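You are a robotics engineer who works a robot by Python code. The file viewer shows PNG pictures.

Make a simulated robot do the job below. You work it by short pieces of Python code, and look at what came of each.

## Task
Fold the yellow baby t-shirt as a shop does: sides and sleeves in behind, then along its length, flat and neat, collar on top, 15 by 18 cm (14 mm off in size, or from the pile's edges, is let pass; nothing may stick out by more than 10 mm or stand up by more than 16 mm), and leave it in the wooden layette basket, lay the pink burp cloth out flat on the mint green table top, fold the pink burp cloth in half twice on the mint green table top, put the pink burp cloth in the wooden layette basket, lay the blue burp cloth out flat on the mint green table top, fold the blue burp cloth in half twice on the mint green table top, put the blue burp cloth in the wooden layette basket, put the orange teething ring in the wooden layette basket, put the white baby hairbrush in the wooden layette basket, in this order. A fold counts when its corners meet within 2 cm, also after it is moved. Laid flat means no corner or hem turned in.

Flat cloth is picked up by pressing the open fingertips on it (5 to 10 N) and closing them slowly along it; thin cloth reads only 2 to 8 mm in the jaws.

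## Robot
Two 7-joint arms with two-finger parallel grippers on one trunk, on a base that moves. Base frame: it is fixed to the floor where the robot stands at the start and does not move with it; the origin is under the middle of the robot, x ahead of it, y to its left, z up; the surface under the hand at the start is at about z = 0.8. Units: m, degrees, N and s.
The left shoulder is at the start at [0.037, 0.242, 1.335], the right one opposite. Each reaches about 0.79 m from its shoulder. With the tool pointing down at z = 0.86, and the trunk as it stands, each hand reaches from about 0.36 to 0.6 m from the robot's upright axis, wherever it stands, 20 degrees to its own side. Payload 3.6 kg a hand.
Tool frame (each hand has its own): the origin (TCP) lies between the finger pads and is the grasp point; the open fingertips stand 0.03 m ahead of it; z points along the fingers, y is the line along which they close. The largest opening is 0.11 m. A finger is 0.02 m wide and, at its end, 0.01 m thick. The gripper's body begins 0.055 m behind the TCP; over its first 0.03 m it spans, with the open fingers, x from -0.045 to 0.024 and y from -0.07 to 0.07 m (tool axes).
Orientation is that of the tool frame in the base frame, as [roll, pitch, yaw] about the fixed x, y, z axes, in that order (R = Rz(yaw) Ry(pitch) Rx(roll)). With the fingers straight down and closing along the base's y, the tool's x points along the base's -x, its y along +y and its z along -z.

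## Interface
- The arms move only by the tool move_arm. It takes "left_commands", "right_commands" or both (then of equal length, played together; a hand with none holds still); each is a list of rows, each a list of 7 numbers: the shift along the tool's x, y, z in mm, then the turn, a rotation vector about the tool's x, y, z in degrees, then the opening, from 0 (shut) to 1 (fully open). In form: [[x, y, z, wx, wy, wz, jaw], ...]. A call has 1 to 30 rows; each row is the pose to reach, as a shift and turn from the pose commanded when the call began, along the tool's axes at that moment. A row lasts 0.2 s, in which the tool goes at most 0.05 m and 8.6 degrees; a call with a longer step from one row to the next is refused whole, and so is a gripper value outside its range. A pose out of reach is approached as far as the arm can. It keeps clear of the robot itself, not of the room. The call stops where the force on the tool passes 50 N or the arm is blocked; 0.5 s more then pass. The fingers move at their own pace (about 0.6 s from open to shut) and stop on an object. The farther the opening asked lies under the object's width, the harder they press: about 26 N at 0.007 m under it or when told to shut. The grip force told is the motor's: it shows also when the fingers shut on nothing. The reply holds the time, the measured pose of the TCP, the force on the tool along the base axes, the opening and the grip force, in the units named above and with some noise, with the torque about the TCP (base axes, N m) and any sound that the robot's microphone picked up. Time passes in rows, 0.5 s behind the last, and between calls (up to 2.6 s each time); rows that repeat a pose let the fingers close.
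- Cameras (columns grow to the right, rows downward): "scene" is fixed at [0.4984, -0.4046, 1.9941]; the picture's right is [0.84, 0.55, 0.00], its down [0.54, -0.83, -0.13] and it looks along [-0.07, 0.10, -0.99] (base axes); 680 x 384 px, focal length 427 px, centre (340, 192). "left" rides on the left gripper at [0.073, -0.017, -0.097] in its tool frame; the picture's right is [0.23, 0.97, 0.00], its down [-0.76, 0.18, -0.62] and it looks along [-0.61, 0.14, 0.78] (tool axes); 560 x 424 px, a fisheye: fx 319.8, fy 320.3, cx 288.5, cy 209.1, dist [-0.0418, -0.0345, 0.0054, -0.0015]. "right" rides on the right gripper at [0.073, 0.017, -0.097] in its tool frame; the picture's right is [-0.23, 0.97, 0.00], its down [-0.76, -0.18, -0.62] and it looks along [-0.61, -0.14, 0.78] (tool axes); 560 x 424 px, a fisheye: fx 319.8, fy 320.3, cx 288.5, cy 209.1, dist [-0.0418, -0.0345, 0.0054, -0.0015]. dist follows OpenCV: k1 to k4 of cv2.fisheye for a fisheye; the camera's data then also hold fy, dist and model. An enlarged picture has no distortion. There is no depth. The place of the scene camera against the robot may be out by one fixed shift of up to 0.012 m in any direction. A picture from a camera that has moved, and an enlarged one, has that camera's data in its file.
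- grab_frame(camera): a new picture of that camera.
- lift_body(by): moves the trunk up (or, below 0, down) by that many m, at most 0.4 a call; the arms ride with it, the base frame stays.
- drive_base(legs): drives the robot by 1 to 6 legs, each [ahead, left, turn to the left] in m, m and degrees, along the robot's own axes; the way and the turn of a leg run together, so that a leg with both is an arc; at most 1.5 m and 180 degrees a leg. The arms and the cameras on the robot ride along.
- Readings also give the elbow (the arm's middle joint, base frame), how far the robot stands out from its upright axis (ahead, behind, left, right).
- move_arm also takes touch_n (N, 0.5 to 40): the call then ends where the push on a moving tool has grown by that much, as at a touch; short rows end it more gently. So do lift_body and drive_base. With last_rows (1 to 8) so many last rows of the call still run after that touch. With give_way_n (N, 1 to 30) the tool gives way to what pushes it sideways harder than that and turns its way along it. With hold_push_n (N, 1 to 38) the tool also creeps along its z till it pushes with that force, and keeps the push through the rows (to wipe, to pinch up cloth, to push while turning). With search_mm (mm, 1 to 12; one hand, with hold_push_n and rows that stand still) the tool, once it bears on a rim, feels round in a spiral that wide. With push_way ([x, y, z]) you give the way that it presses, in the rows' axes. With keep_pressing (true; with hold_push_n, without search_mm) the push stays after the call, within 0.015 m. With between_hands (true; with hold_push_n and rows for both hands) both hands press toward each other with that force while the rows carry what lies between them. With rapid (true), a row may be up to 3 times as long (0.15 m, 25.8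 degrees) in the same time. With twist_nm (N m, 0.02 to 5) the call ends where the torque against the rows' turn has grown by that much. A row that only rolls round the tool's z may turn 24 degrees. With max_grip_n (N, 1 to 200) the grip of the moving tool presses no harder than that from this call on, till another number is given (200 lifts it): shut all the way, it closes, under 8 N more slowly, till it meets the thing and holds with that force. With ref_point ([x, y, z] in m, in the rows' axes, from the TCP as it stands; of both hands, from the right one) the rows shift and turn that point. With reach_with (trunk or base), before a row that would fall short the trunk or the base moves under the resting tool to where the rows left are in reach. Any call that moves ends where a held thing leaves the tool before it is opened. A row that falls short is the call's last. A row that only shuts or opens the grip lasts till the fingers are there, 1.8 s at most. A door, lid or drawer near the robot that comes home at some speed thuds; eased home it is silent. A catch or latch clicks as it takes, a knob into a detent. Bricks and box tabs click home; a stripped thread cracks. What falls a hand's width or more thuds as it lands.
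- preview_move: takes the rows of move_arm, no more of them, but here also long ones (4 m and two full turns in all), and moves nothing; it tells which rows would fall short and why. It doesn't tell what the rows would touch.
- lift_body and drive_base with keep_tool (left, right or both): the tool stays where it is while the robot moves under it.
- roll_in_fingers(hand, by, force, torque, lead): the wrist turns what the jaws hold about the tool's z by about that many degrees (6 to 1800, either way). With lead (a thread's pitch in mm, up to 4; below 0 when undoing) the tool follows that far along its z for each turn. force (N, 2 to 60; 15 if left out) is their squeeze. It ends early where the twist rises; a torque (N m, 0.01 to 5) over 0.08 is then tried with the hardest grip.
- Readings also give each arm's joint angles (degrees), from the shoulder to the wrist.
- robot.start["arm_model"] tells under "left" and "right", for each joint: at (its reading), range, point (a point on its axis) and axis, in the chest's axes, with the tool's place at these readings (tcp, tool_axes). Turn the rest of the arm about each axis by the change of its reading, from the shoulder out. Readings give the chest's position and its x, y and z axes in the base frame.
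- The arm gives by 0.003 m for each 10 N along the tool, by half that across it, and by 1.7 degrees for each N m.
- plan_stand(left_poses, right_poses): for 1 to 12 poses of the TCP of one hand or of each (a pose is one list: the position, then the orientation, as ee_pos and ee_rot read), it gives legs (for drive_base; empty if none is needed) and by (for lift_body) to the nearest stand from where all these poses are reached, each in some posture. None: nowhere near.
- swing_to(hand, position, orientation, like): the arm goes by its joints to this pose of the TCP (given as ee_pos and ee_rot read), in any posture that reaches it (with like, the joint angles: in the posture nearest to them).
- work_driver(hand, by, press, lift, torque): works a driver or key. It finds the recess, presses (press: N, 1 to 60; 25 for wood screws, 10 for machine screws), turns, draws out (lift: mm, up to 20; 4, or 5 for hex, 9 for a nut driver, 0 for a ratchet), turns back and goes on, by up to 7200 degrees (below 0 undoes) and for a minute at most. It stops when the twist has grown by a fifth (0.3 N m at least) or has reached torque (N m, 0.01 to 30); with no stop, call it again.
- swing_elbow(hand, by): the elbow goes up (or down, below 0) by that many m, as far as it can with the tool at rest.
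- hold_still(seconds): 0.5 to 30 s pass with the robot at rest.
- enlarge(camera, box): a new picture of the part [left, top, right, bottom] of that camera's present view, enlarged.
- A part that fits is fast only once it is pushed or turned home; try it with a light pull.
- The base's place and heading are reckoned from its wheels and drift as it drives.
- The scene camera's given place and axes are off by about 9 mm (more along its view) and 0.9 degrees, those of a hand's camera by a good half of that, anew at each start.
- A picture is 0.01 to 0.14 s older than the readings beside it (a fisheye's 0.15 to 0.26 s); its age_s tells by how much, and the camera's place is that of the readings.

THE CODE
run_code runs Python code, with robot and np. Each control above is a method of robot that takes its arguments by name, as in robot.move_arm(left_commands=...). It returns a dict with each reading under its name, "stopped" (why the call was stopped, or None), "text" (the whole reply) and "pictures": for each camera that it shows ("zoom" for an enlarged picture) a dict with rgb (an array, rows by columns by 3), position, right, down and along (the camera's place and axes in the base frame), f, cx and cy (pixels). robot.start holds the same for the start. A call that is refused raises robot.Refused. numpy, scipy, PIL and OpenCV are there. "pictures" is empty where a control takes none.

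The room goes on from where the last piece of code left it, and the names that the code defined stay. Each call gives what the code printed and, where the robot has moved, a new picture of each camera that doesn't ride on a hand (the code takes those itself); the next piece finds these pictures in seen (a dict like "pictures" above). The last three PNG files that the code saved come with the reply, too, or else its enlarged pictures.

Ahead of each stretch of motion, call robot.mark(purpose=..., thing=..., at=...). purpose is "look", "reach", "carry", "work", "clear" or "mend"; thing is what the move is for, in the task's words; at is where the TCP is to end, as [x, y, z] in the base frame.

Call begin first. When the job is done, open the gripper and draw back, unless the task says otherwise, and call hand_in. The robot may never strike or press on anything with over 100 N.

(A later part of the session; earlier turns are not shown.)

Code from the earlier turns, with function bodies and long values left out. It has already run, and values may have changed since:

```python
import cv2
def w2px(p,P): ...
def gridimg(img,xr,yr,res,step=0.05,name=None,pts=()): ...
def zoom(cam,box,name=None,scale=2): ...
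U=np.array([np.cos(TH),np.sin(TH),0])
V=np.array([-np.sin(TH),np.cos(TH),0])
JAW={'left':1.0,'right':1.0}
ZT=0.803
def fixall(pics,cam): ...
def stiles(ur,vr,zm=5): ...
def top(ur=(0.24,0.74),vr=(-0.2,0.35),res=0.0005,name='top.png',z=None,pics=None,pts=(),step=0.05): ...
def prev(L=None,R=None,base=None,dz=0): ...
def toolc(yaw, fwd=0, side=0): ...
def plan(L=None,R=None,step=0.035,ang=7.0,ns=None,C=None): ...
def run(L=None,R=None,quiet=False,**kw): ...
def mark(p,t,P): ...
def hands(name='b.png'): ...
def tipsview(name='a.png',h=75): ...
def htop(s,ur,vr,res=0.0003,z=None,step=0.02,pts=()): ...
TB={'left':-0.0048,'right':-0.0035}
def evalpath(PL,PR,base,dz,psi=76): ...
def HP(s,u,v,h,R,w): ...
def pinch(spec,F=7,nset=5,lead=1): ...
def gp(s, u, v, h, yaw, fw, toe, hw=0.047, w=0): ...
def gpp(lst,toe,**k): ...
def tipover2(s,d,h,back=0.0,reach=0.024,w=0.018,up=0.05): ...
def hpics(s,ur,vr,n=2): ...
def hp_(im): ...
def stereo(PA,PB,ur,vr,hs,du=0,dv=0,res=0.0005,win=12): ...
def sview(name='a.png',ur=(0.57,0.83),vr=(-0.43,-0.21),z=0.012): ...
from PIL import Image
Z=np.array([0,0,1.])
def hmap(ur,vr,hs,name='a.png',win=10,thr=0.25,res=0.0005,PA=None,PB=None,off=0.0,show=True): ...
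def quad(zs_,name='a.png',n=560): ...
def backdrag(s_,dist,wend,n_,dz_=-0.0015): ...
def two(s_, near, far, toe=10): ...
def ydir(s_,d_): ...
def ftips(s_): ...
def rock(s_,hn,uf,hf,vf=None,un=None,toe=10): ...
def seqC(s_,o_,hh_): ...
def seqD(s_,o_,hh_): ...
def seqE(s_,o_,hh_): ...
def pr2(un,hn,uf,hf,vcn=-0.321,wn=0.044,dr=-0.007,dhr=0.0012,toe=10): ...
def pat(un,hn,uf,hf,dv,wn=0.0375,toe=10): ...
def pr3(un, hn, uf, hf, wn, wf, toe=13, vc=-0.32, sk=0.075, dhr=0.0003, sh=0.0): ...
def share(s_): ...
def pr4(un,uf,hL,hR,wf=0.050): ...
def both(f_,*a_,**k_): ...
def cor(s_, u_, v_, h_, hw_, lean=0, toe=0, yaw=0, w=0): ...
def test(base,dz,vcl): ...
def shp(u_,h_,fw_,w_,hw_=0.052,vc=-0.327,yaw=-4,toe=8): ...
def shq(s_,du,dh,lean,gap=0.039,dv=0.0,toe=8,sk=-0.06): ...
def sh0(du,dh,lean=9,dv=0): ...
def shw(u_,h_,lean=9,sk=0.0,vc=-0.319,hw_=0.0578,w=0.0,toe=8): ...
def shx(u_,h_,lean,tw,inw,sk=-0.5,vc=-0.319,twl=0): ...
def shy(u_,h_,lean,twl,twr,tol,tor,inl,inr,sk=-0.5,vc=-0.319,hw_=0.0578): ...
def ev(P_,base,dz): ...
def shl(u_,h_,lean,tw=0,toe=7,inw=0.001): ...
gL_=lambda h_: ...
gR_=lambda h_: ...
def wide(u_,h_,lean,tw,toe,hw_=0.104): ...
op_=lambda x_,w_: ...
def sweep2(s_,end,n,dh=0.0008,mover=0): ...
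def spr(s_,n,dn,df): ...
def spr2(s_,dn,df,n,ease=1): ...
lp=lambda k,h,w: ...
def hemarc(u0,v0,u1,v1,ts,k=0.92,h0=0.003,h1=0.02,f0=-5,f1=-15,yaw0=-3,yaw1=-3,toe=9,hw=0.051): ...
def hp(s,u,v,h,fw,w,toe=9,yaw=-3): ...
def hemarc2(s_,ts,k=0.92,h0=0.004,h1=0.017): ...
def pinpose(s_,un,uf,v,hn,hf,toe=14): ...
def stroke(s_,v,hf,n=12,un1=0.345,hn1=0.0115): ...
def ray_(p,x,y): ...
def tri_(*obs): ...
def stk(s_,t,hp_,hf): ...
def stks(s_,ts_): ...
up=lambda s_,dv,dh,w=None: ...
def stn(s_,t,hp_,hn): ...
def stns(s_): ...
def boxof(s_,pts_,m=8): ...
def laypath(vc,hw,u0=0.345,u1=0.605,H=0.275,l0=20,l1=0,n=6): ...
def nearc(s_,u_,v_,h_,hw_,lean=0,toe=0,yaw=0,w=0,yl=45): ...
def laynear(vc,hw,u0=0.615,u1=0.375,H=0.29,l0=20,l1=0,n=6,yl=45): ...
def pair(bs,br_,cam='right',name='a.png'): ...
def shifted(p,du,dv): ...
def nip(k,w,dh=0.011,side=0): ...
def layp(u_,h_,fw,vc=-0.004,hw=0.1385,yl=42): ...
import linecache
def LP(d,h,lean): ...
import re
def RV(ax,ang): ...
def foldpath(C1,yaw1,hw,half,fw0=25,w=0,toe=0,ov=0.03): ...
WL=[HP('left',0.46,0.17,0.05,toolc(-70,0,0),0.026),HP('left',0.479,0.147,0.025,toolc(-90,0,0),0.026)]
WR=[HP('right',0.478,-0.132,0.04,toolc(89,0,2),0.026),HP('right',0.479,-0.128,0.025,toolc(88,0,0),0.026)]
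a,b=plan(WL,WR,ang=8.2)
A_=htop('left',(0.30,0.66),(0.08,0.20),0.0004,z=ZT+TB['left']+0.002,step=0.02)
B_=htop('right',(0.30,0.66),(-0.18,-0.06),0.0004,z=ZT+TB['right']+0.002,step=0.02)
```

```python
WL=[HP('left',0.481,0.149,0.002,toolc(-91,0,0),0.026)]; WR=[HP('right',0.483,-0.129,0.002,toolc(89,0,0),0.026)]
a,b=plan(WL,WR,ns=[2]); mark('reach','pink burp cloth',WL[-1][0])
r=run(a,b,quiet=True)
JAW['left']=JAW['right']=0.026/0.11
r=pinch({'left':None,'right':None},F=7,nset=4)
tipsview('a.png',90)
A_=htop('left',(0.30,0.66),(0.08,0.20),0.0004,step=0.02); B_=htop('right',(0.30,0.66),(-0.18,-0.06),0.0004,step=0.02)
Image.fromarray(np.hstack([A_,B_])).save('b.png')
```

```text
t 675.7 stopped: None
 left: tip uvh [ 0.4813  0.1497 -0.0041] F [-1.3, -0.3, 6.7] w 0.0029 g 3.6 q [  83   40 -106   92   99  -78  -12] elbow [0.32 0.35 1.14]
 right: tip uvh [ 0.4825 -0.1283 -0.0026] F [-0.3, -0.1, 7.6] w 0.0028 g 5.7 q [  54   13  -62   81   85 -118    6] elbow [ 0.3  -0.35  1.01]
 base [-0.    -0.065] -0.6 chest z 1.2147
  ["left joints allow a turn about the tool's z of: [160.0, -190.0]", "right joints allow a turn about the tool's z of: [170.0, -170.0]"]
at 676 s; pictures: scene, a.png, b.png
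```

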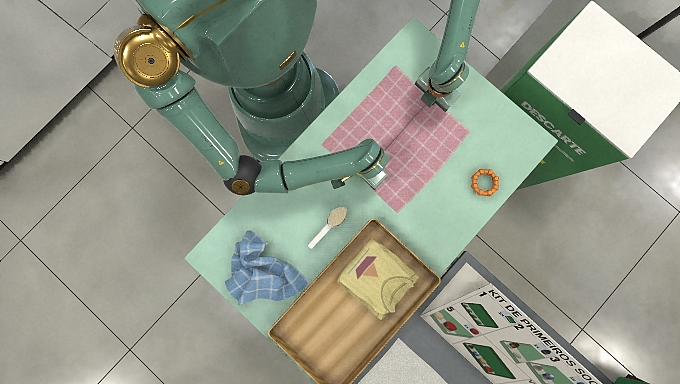

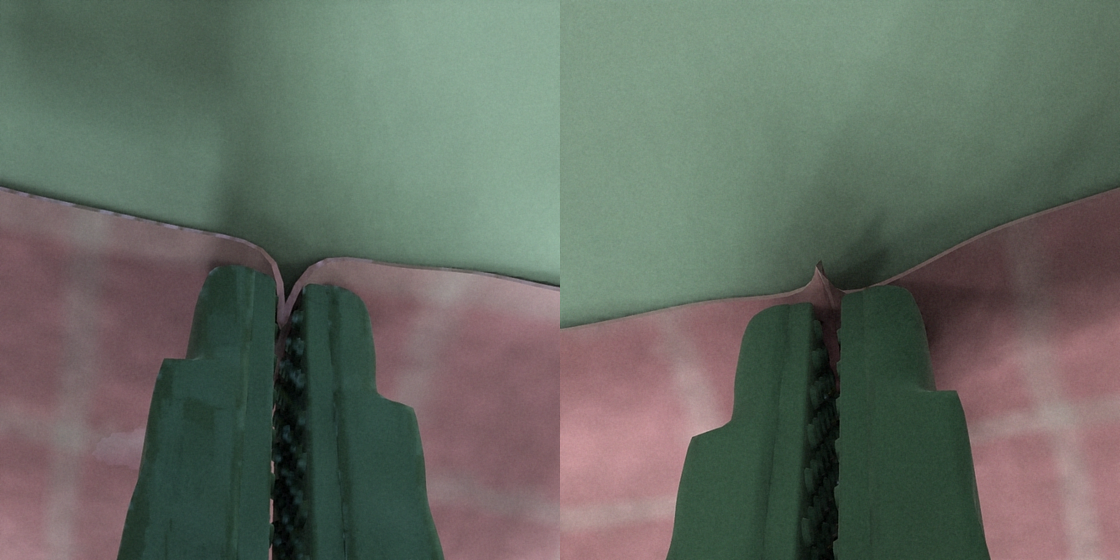

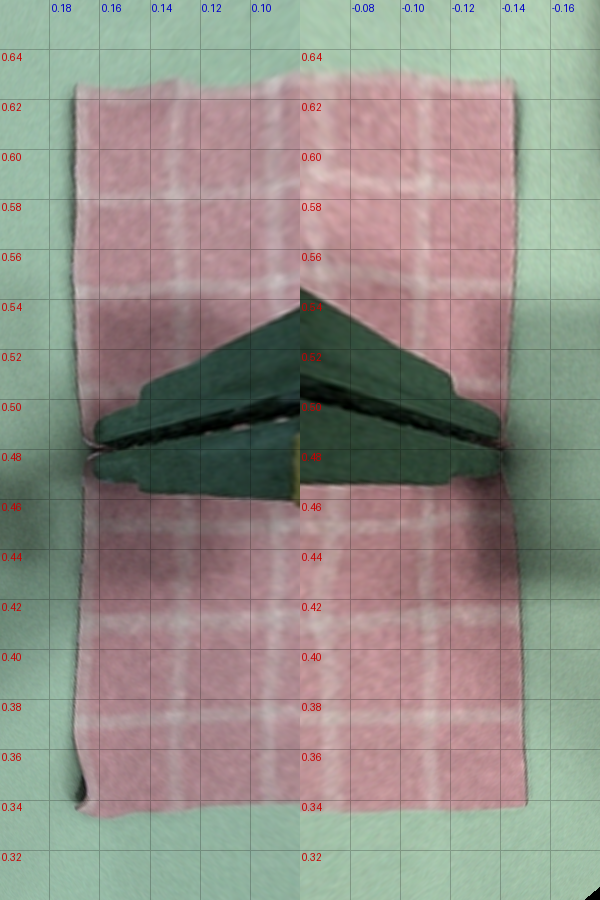

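```python
hw=0.1392
def G(u,v,h,yaw,fw,toe=0,w=0,hw_=None): return both(gp,u,v,h,yaw,fw,toe,hw=hw_ or hw,w=w)
def split(P): return [x[0] for x in P],[x[1] for x in P]
P=[G(0.482,0.0107,0.012,-0.5,0),G(0.483,0.011,0.05,0,0)]
a,b=plan(*split(P),ns=[2,2]); mark('work','pink burp cloth',P[-1][0][0])
r=run(a,b)
FP=foldpath((0.48,0.0),40,hw,0.156,fw0=24)
if r['left_width']>0.0012 and r['right_width']>0.0012 and not r['stopped']:
    P=[G(0.49,0.015,0.11,4,5),G(0.515,0.035,0.165,18,14),FP[0]]
    a,b=plan(*split(P),step=0.025,ang=5); mark('work','pink burp cloth',P[-1][0][0])
    r=run(a,b)
P_=hands('b.png')
```

```text
t 677.1 stopped: None
 left: tip uvh [0.4827 0.1501 0.0425] F [-0.1, -0.2, -0.3] w 0.0028 g 3.8 q [  89   42 -105   97  104  -84   -8] elbow [0.32 0.36 1.17]
 right: tip uvh [ 0.4838 -0.1285  0.0436] F [-0.7, 0.3, 0.0] w 0.0026 g 5.8 q [  59   14  -63   86   95 -126   13] elbow [ 0.31 -0.36  1.03]
 base [-0.    -0.065] -0.6 chest z 1.2146
  ["left joints allow a turn about the tool's z of: [160.0, -190.0]", "right joints allow a turn about the tool's z of: [160.0, -180.0]"]
t 680.2 stopped: None
 left: tip uvh [0.4775 0.1792 0.1691] F [-0.3, -0.3, -0.5] w 0.0028 g 3.5 q [ 109   46 -112  121  100 -102   60] elbow [0.3  0.38 1.25]
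 right: tip uvh [ 0.6559 -0.0333  0.1693] F [-1.6, -0.1, 1.3] w 0.0023 g 4.4 q [ 77  -5 -50  50  76 -97 -60] elbow [ 0.36 -0.26  1.12]
 base [-0.    -0.065] -0.6 chest z 1.2145
  ["left joints allow a turn about the tool's z of: [230.0, -110.0]", "right joints allow a turn about the tool's z of: [240.0, -110.0]"]
at 681 s; pictures: scene, b.png
```

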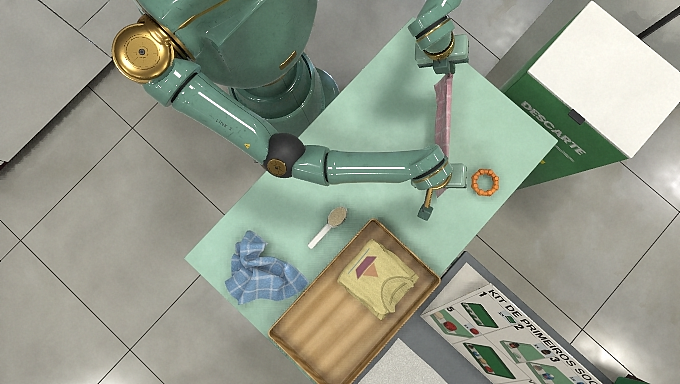

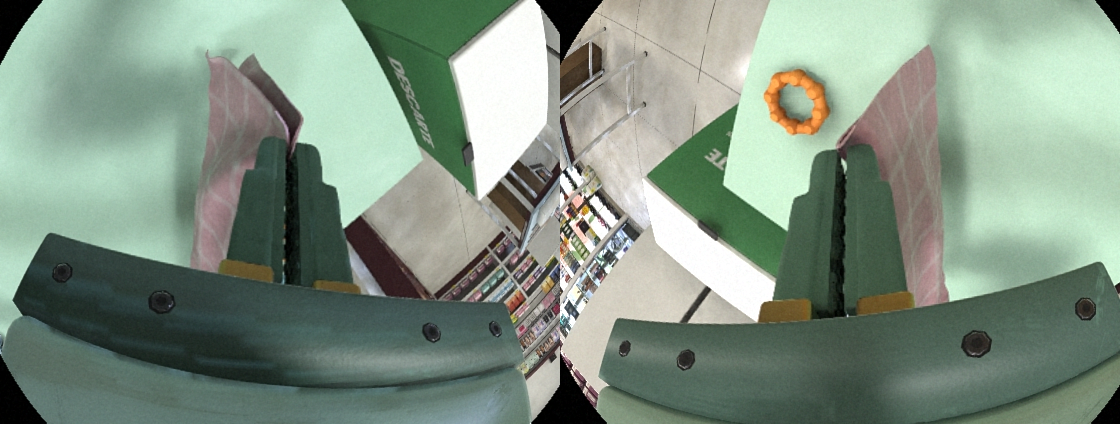

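```python
zs=[zoom('left',[170,30,330,190]),zoom('right',[250,30,410,190])]
Image.fromarray(np.hstack([z['rgb'] for z in zs])).save('a.png')
z=zoom('scene',[390,50,500,200],'c.png',1.6)
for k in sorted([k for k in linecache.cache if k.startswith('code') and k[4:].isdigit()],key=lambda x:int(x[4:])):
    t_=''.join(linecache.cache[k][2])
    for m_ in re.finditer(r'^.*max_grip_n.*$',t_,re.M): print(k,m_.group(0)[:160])
```

```text
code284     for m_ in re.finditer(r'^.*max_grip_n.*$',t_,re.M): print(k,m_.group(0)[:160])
at 682 s; pictures: a.png, c.png
```

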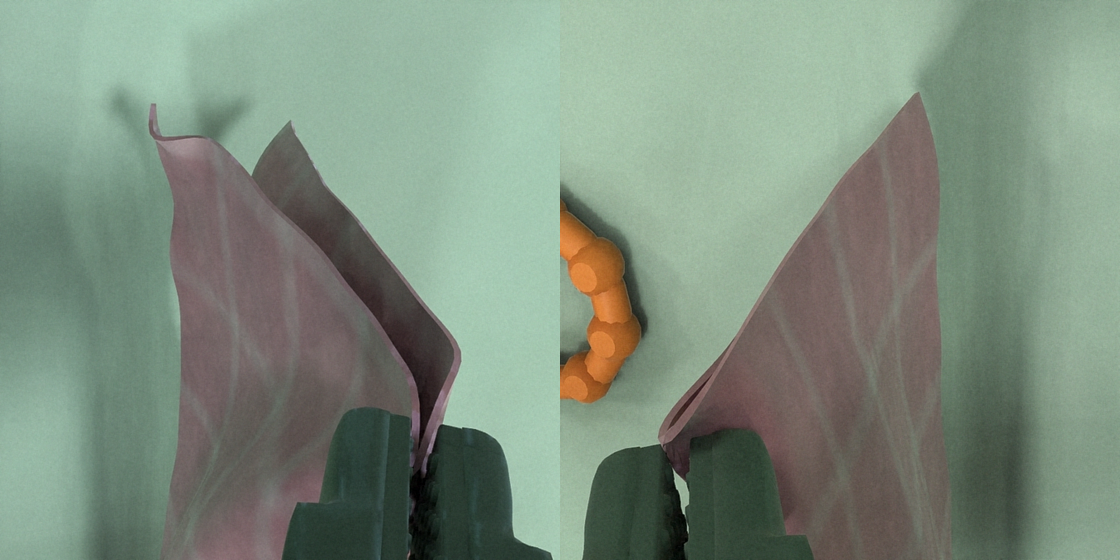

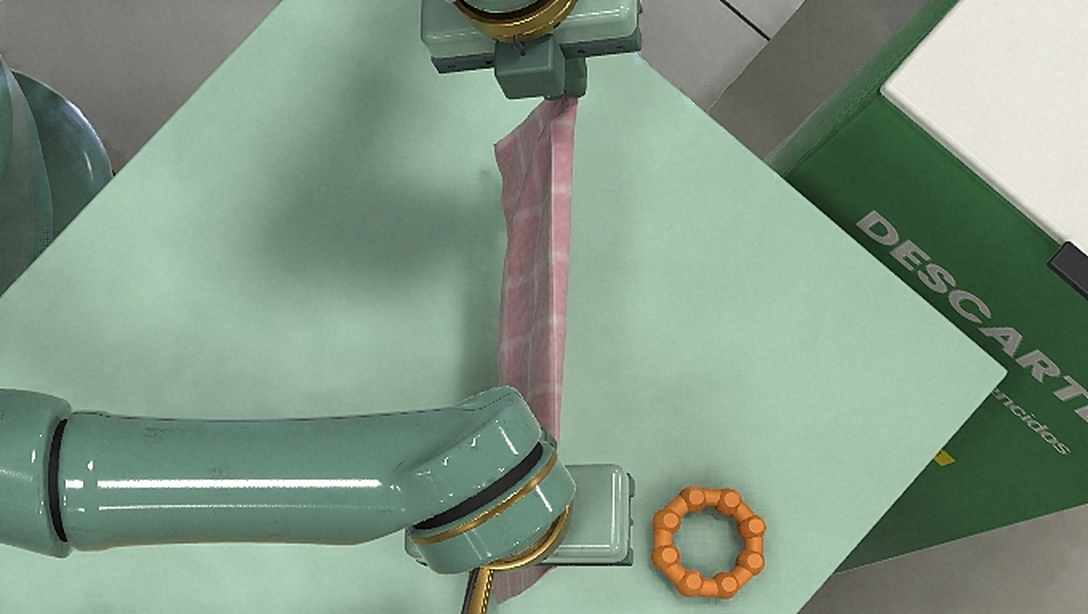

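```python
e1=np.array([np.cos(np.radians(40)),np.sin(np.radians(40))]); far=np.array([0.48,0.0])+e1*0.078
def S1(s_,h_,fw_,w=0): q=far+e1*s_; return G(q[0],q[1],h_,40,fw_,w=w)
P=[S1(0.022,0.153,24),S1(-0.01,0.139,24),S1(-0.04,0.119,22),S1(-0.08,0.083,17),S1(-0.12,0.046,12),S1(-0.15,0.019,8),S1(-0.163,0.009,6)]
a,b=plan(*split(P),ns=[2,3,2,3,3,2,2]); print(prev(a,b))
mark('work','pink burp cloth',P[-1][0][0]); r=run(a,b)
P_=hands('b.png')
top((0.27,0.70),(-0.22,0.24),0.0005,'top.png',step=0.05,pics=stiles((0.27,0.70),(-0.22,0.24),4))
```

```text
every row is in reach
t 685.6 stopped: None
 left: tip uvh [0.3252 0.0518 0.0043] F [0.2, -0.4, 0.0] w 0.0028 g 3.5 q [  85   29 -117  124   84  -89   81] elbow [0.34 0.3  1.14]
 right: tip uvh [ 0.5043 -0.1616  0.006 ] F [-1.0, 0.3, 0.8] w 0.0023 g 4.3 q [  52   19  -58   86   82 -112  -42] elbow [ 0.29 -0.39  1.01]
 base [-0.    -0.065] -0.6 chest z 1.2144
  ["left joints allow a turn about the tool's z of: [250.0, -90.0]", "right joints allow a turn about the tool's z of: [240.0, -130.0]"]
at 686 s; pictures: scene, b.png, top.png
```

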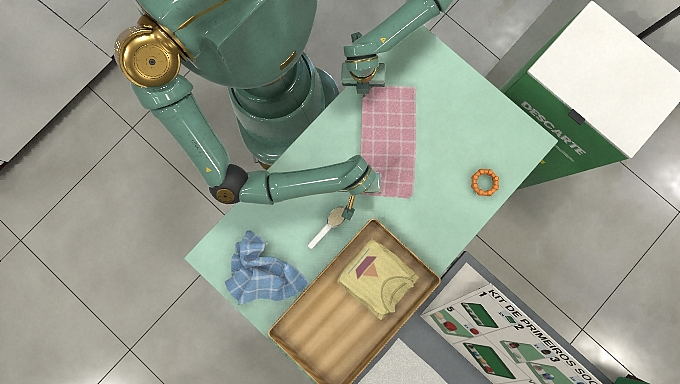

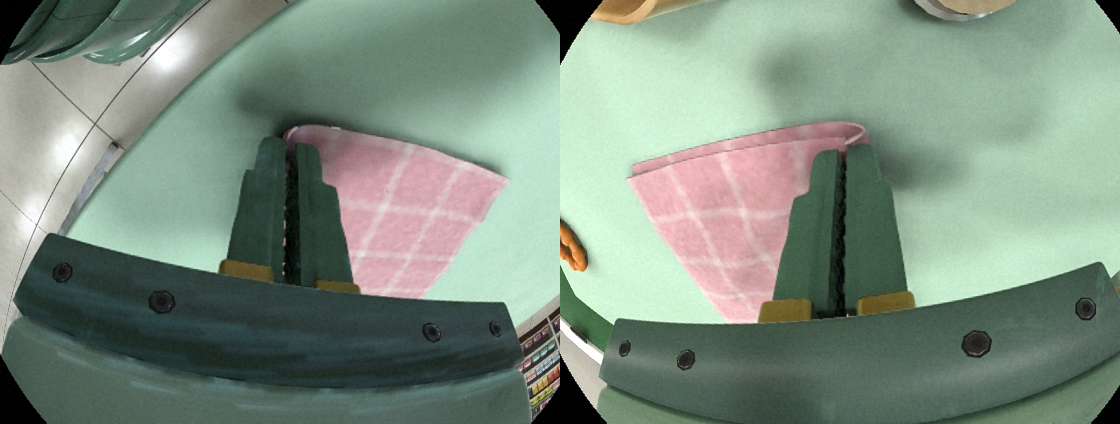

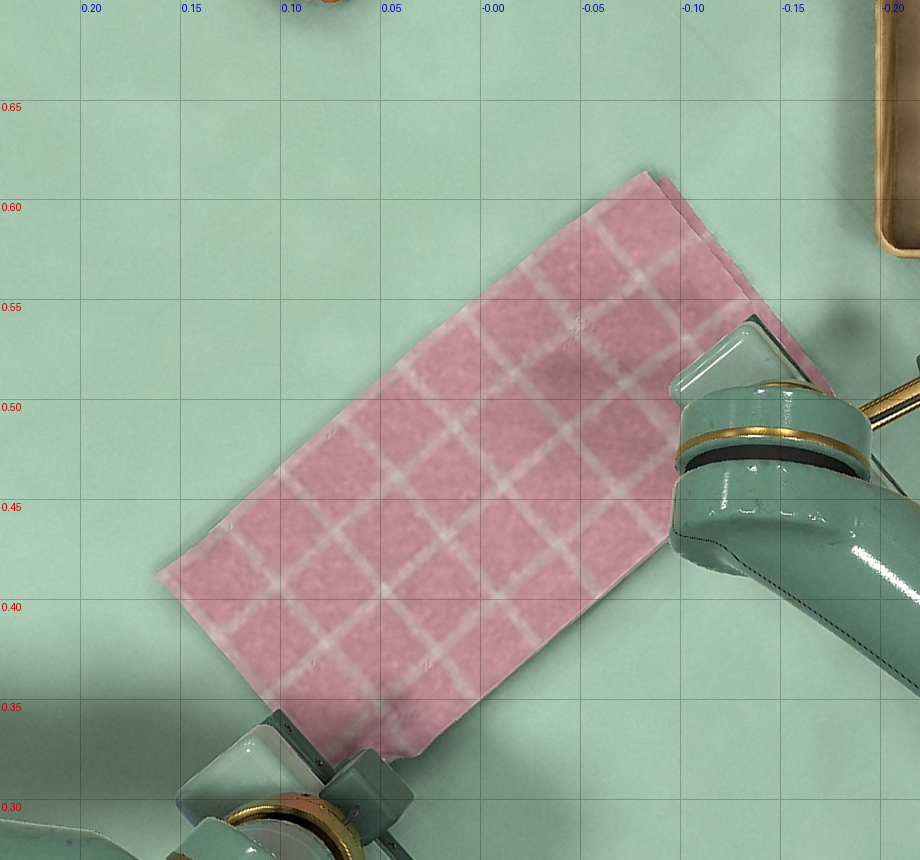

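```python
zs=[zoom('left',[440,135,530,225]),zoom('right',[50,130,140,220]),zoom('left',[250,100,350,200]),zoom('right',[240,100,340,200])]
quad(zs,'a.png')
```

```text
at 686 s; pictures: a.png
```

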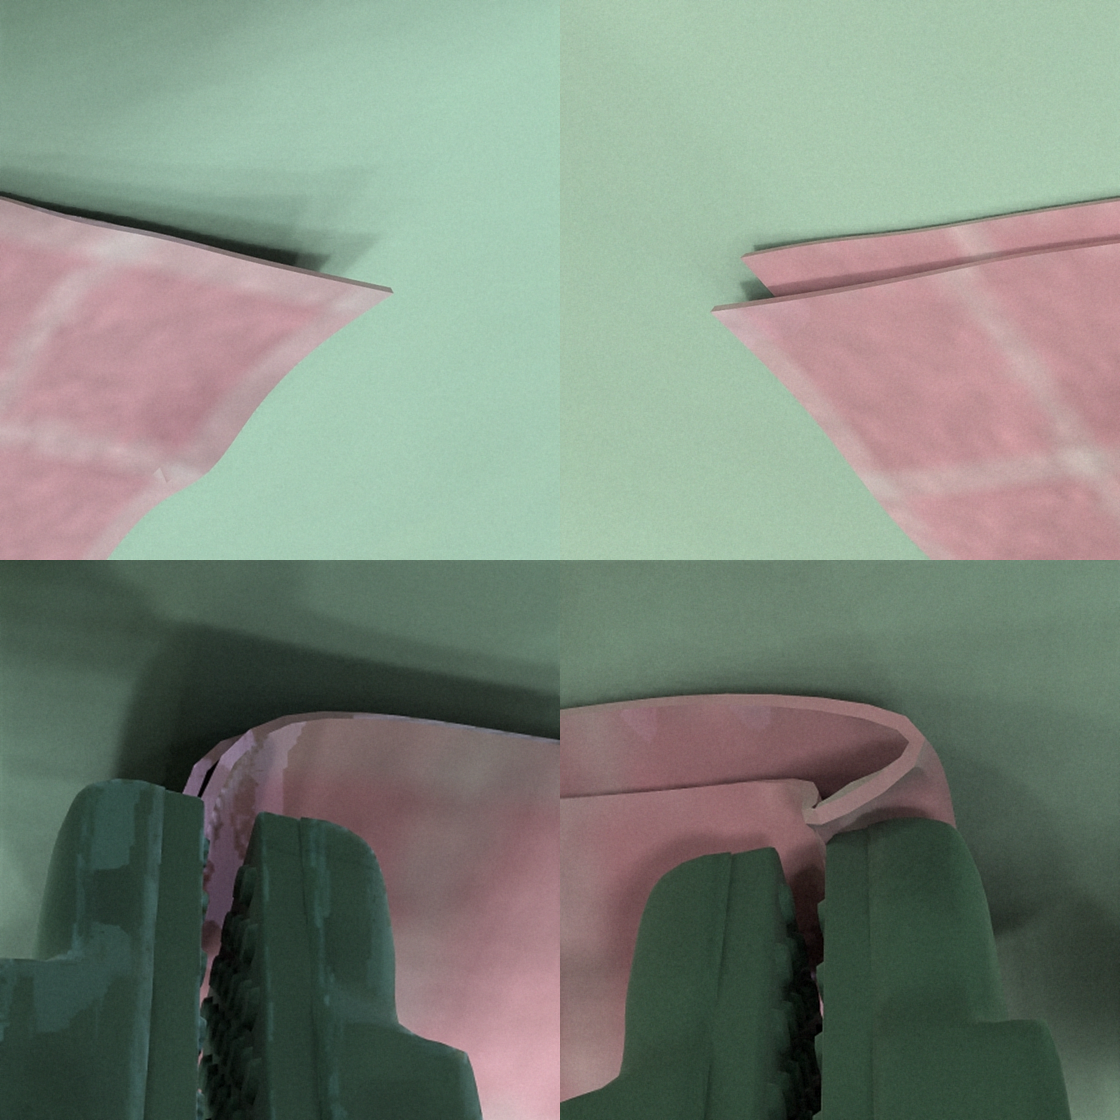

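```python
TL=tipover2('left',-e1,0.009,reach=0.02,up=0.04); TR=tipover2('right',-e1,0.009,reach=0.02,up=0.04)
a,b=plan(TL,TR,ns=[2,2,2]); mark('clear','pink burp cloth',TL[-1][0]); r=run(a,b)
P_=hands('b.png')
zs=[zoom('left',[440,135,530,225]),zoom('right',[50,130,140,220]),zoom('left',[270,90,410,230]),zoom('right',[170,90,310,230])]
quad(zs,'a.png')
top((0.27,0.70),(-0.22,0.24),0.0005,'top.png',step=0.05,pics=stiles((0.27,0.70),(-0.22,0.24),4))
```

```text
t 687.3 stopped: None
 left: tip uvh [0.3019 0.0322 0.0356] F [-0.2, -0.4, -0.2] w 0.0178 g 0.0 q [  88   25 -116  129   89  -93   90] elbow [0.36 0.28 1.16]
 right: tip uvh [ 0.4814 -0.1802  0.0363] F [-0.8, 0.2, 0.3] w 0.0182 g 0.1 q [  52   25  -58   96   89 -118  -35] elbow [ 0.28 -0.42  1.02]
 base [-0.    -0.065] -0.6 chest z 1.2155
  ["left joints allow a turn about the tool's z of: [260.0, -80.0]", "right joints allow a turn about the tool's z of: [200.0, -130.0]"]
at 687 s; pictures: scene, b.png, a.png, top.png
```

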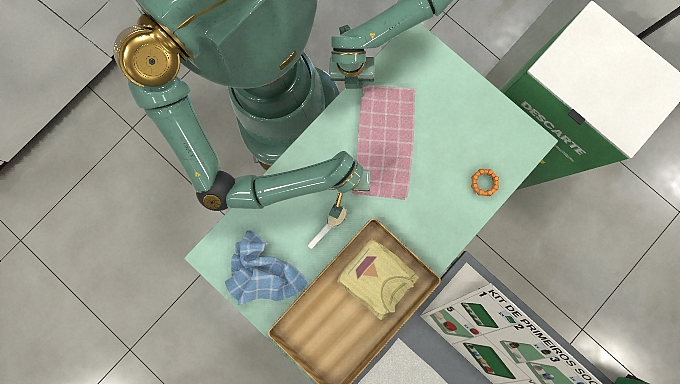

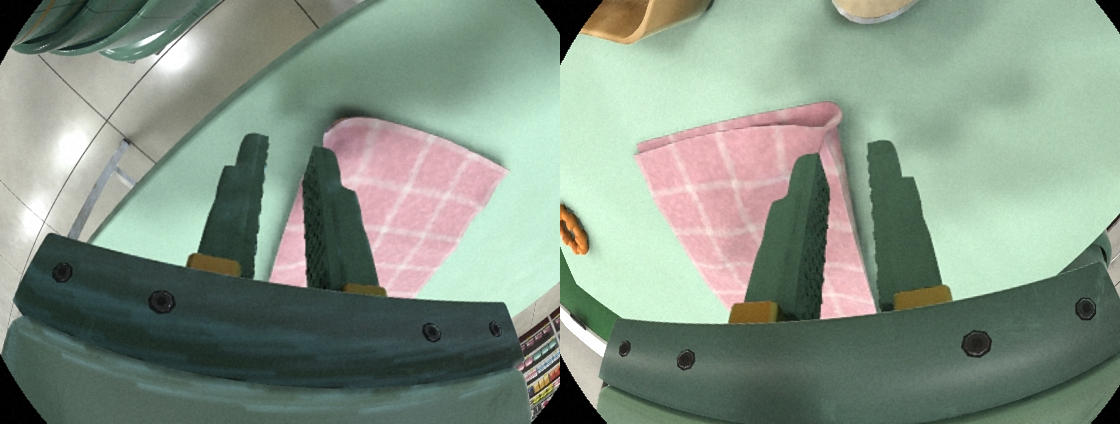

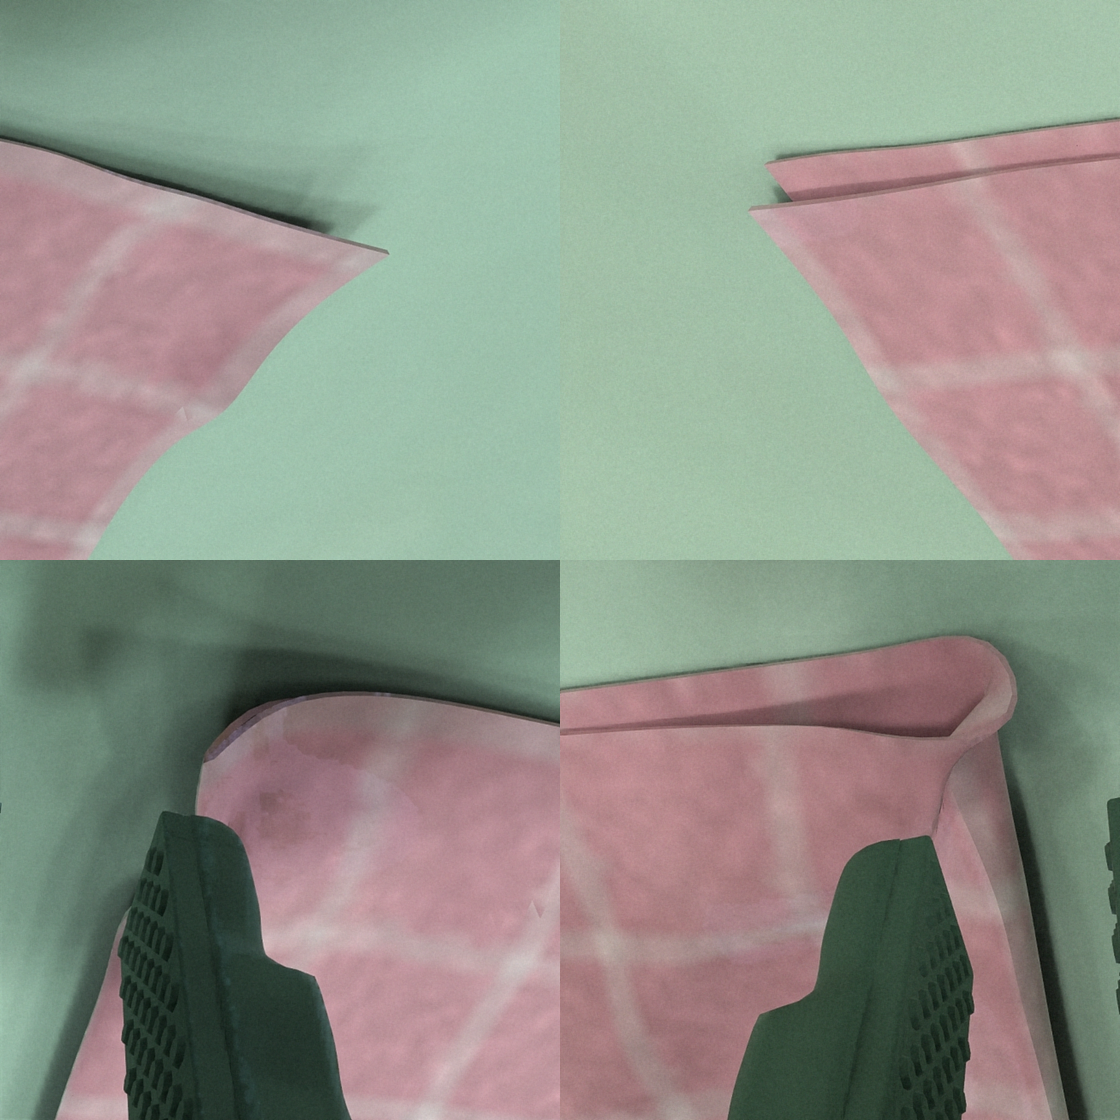

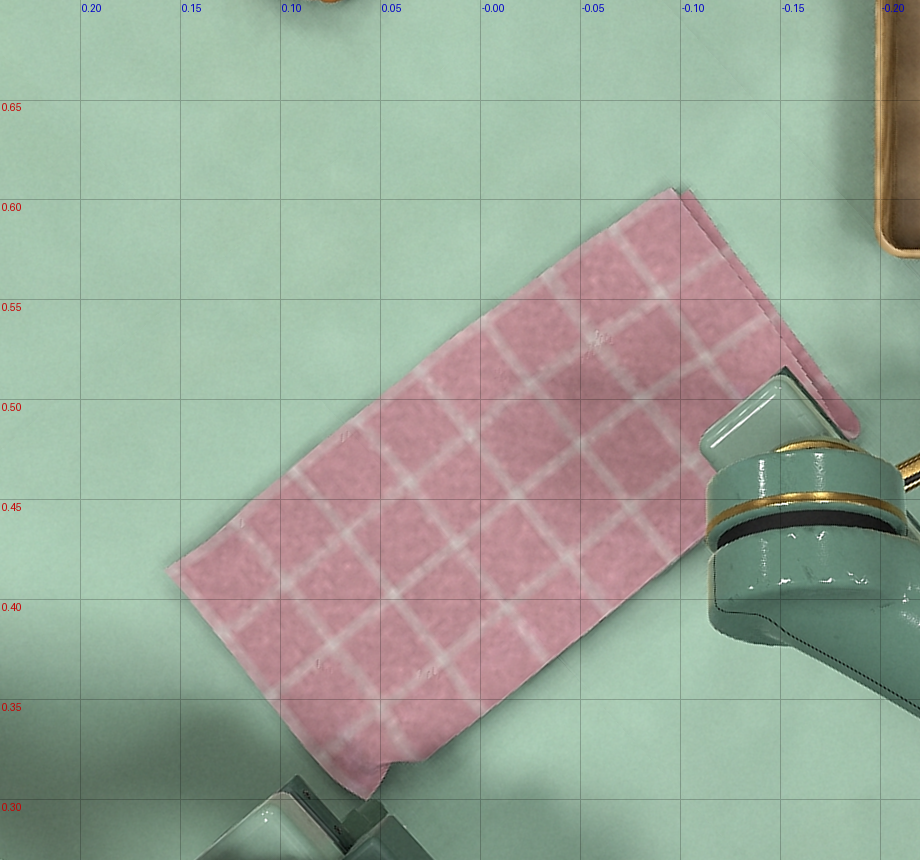

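```python
hw2=0.0625
P=[G(0.415,-0.055,0.05,15,4,1,0.022,0.125),G(0.44,-0.035,0.05,-20,2,3,0.028,0.095),G(0.461,-0.0215,0.028,-52,0,4,0.03,hw2)]
a,b=plan(*split(P),ang=8.2); print(len(a),prev(a,b),evalpath(a,b,None,0))
mark('reach','pink burp cloth',P[-1][0][0]); r=run(a,b)
P_=hands('b.png')
A_=htop('left',(0.38,0.66),(-0.16,0.20),0.0005,step=0.02); B_=htop('right',(0.27,0.55),(-0.22,0.14),0.0005,step=0.02)
Image.fromarray(np.hstack([A_,B_])).save('a.png')
```

```text
13 every row is in reach (17, np.float64(0.032), 76, np.float64(0.08))
t 690.8 stopped: None
 left: tip uvh [0.5103 0.0179 0.0231] F [-0.2, -0.3, 0.0] w 0.0298 g 0.0 q [ 82  20 -98  76 109 -87 -58] elbow [0.36 0.25 1.13]
 right: tip uvh [ 0.4118 -0.0604  0.0248] F [-0.9, -0.1, 0.4] w 0.0304 g 0.0 q [  54   11  -71   97   88 -122   78] elbow [ 0.3  -0.34  1.01]
 base [-0.    -0.065] -0.6 chest z 1.2152
  ["left joints allow a turn about the tool's z of: [120.0, -250.0]", "right joints allow a turn about the tool's z of: [90.0, -250.0]"]
at 691 s; pictures: scene, b.png, a.png
```

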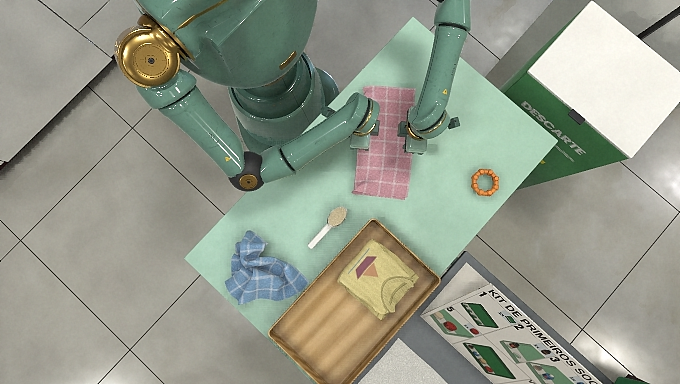

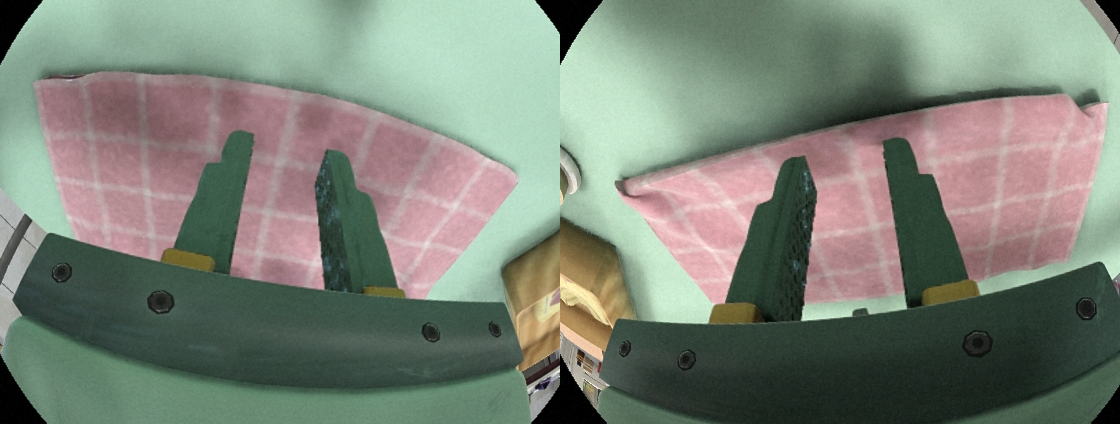

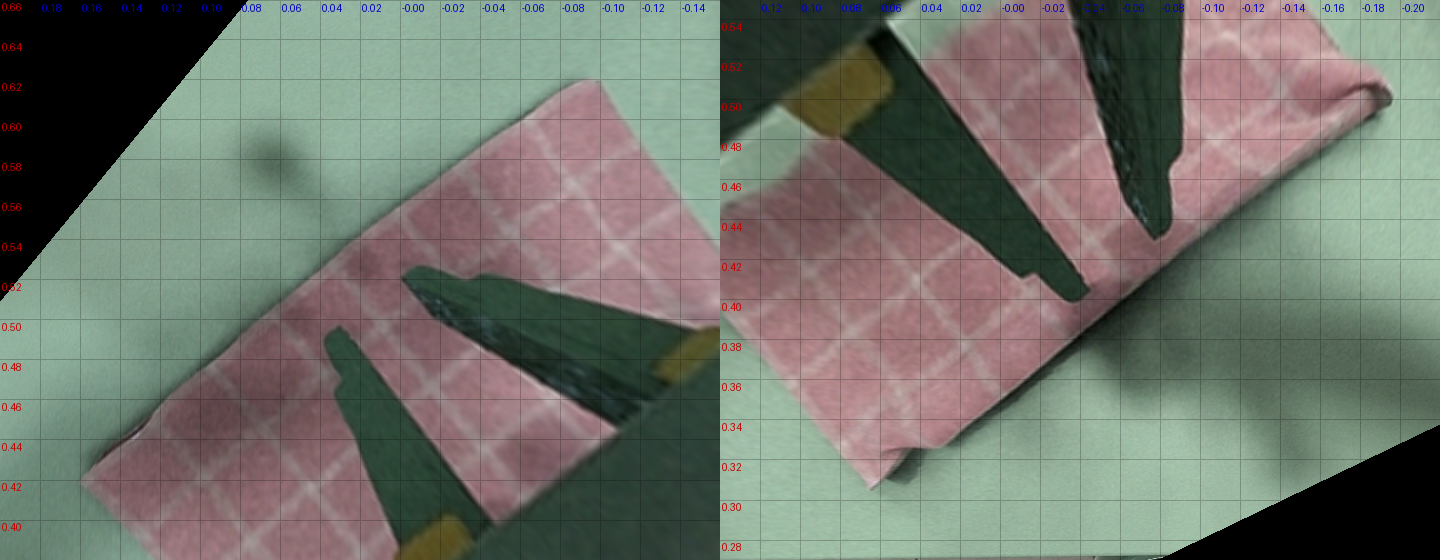

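```python
zs=[zoom('left',[20,45,110,135]),zoom('left',[450,130,540,220]),zoom('right',[40,140,130,230]),zoom('right',[470,60,560,150])]
quad(zs,'a.png')
def rtop(s,cen,yaw,ar,br,res=0.0004,z=None,name=None,pics=None):
    # ortho view in a frame turned by yaw: a along the pair's front (up), b to its left
    if pics is None:
        pics=fixall([robot.grab_frame(camera=s)['pictures'][s]],s)
    ea=np.array([np.cos(np.radians(yaw)),np.sin(np.radians(yaw))]); eb=np.array([-ea[1],ea[0]])
    A,B=np.meshgrid(np.arange(ar[1],ar[0],-res),np.arange(br[1],br[0],-res),indexing='ij')
    uu=cen[0]+A*ea[0]+B*eb[0]; vv=cen[1]+A*ea[1]+B*eb[1]
    X=uu[...,None]*U+vv[...,None]*V+(ZT+0.004 if z is None else z)*Z
    img=np.zeros(A.shape+(3,),np.uint8)
    for p in pics:
        uv=w2px(p,X).astype(np.float32); H_,W_=p['rgb'].shape[:2]
        ok=(uv[...,0]>0)&(uv[...,0]<W_-1)&(uv[...,1]>0)&(uv[...,1]<H_-1)
        im=cv2.remap(p['rgb'],uv[...,0],uv[...,1],cv2.INTER_LINEAR); img[ok]=im[ok]
    return np.array(gridimg(img,ar,br,res,step=0.02))
cen=(0.461,-0.0215)
Image.fromarray(np.hstack([rtop('left',cen,-52,(-0.18,0.18),(0.0,0.10)),rtop('right',cen,-52,(-0.18,0.18),(-0.10,0.0)),rtop('scene',(cen[0]-0.009,cen[1]+0.003),-52,(-0.18,0.18),(-0.10,0.10),pics=stiles((0.27,0.64),(-0.22,0.18),5))])).save('b.png')
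```

```text
at 691 s; pictures: a.png, b.png
```

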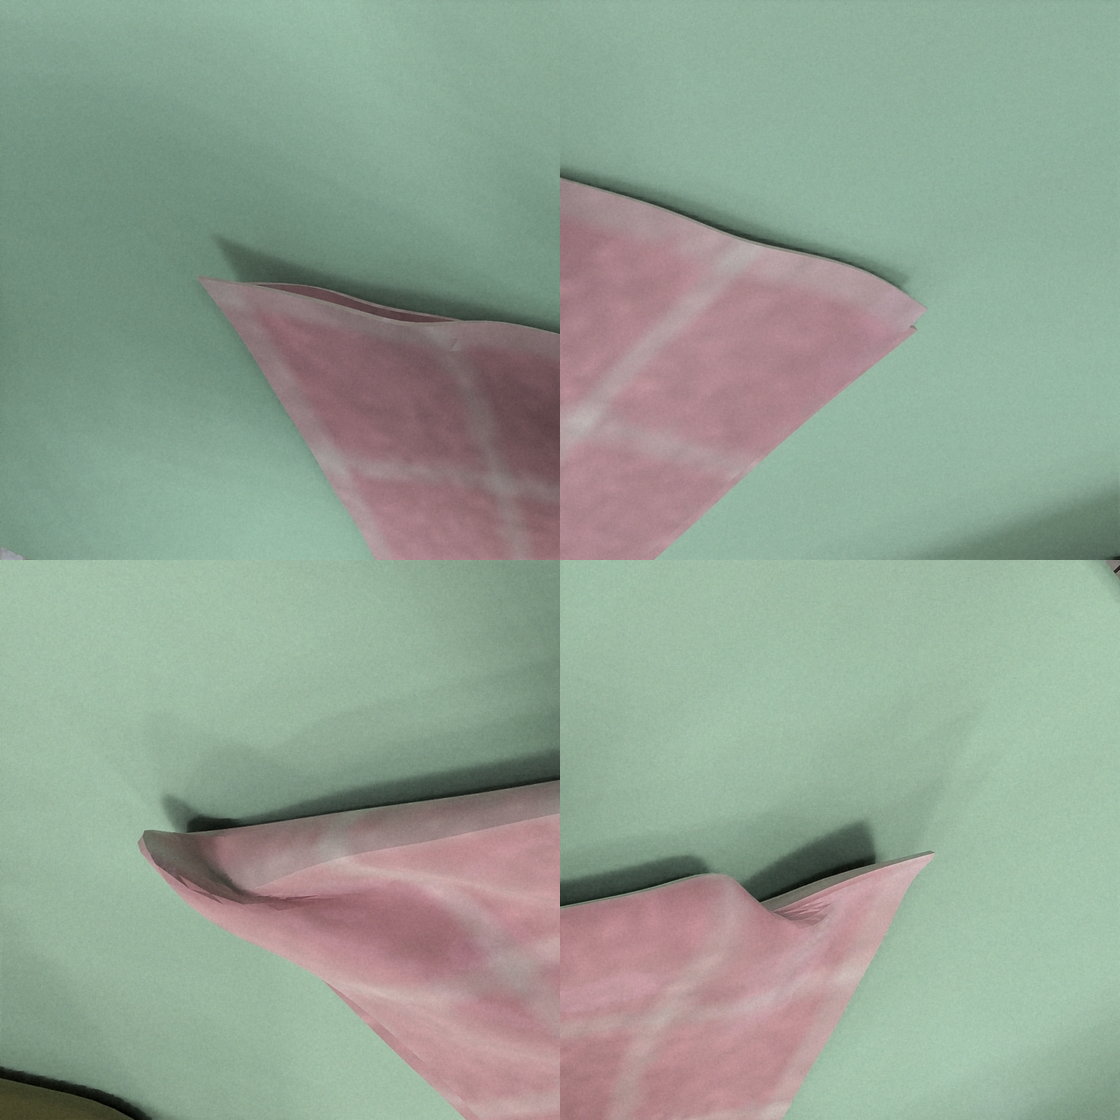

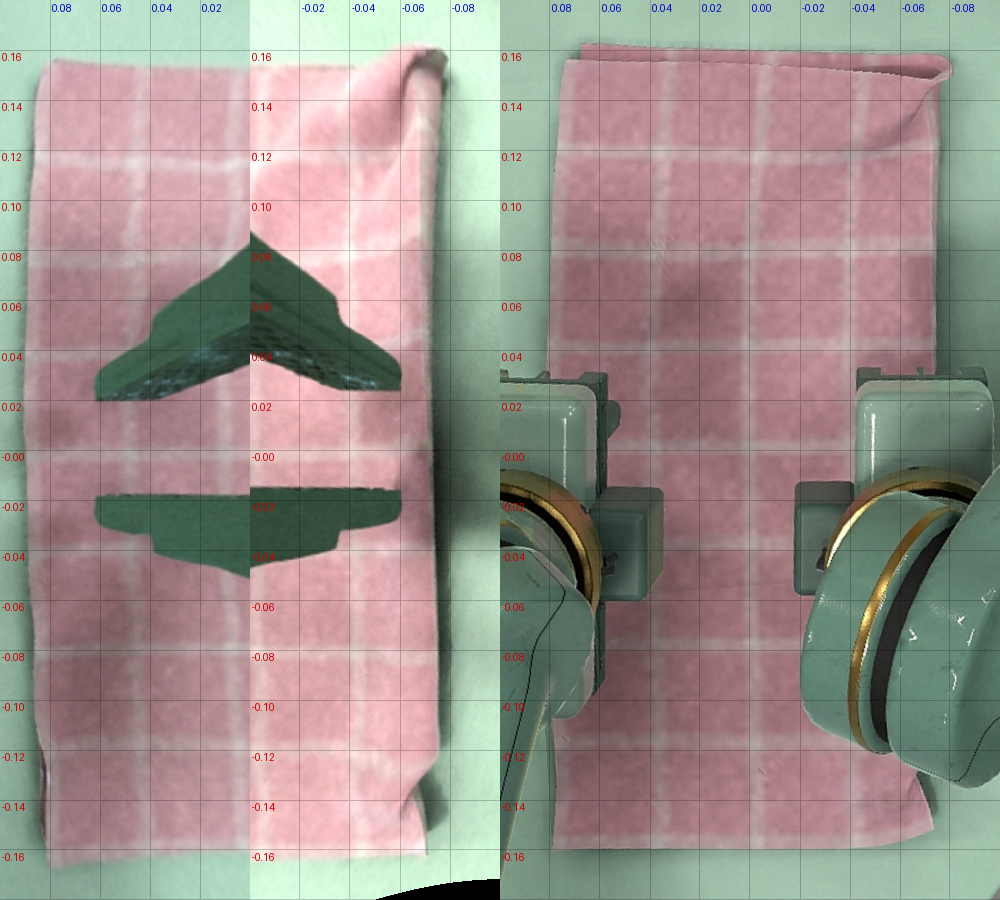

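```python
def AB(cen,yaw,a_,b_):
    ea=np.array([np.cos(np.radians(yaw)),np.sin(np.radians(yaw))]); return np.array(cen)+a_*ea+b_*np.array([-ea[1],ea[0]])
hw2=0.0655; q=AB(cen,-52,-0.0003,0.0055)
P=[G(q[0],q[1],0.005,-51,0,3,0.03,hw2)]
a,b=plan(*split(P),ns=[2]); mark('reach','pink burp cloth',P[-1][0][0]); r=run(a,b,quiet=True)
JAW['left']=JAW['right']=0.03/0.11
r=pinch({'left':None,'right':None},F=7,nset=4)
tipsview('a.png',90)
Image.fromarray(np.hstack([rtop('left',cen,-52,(-0.18,0.18),(0.0,0.10)),rtop('right',cen,-52,(-0.18,0.18),(-0.10,0.0)),rtop('scene',(cen[0]-0.009,cen[1]+0.003),-52,(-0.18,0.18),(-0.10,0.10),pics=stiles((0.27,0.64),(-0.22,0.18),5))])).save('b.png')
```

```text
t 698.8 stopped: None
 left: tip uvh [ 0.5158  0.0235 -0.0034] F [-1.8, 0.8, 7.8] w 0.0029 g 4.9 q [ 79  18 -98  73 105 -85 -59] elbow [0.36 0.25 1.12]
 right: tip uvh [ 0.4137 -0.0583 -0.0014] F [0.8, 0.7, 7.4] w 0.0022 g 25.8 q [  52    9  -71   92   84 -118   71] elbow [ 0.29 -0.33  1.  ]
 base [-0.    -0.065] -0.6 chest z 1.2155
  ["left joints allow a turn about the tool's z of: [110.0, -250.0]", "right joints allow a turn about the tool's z of: [100.0, -240.0]"]
at 699 s; pictures: scene, a.png, b.png
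```

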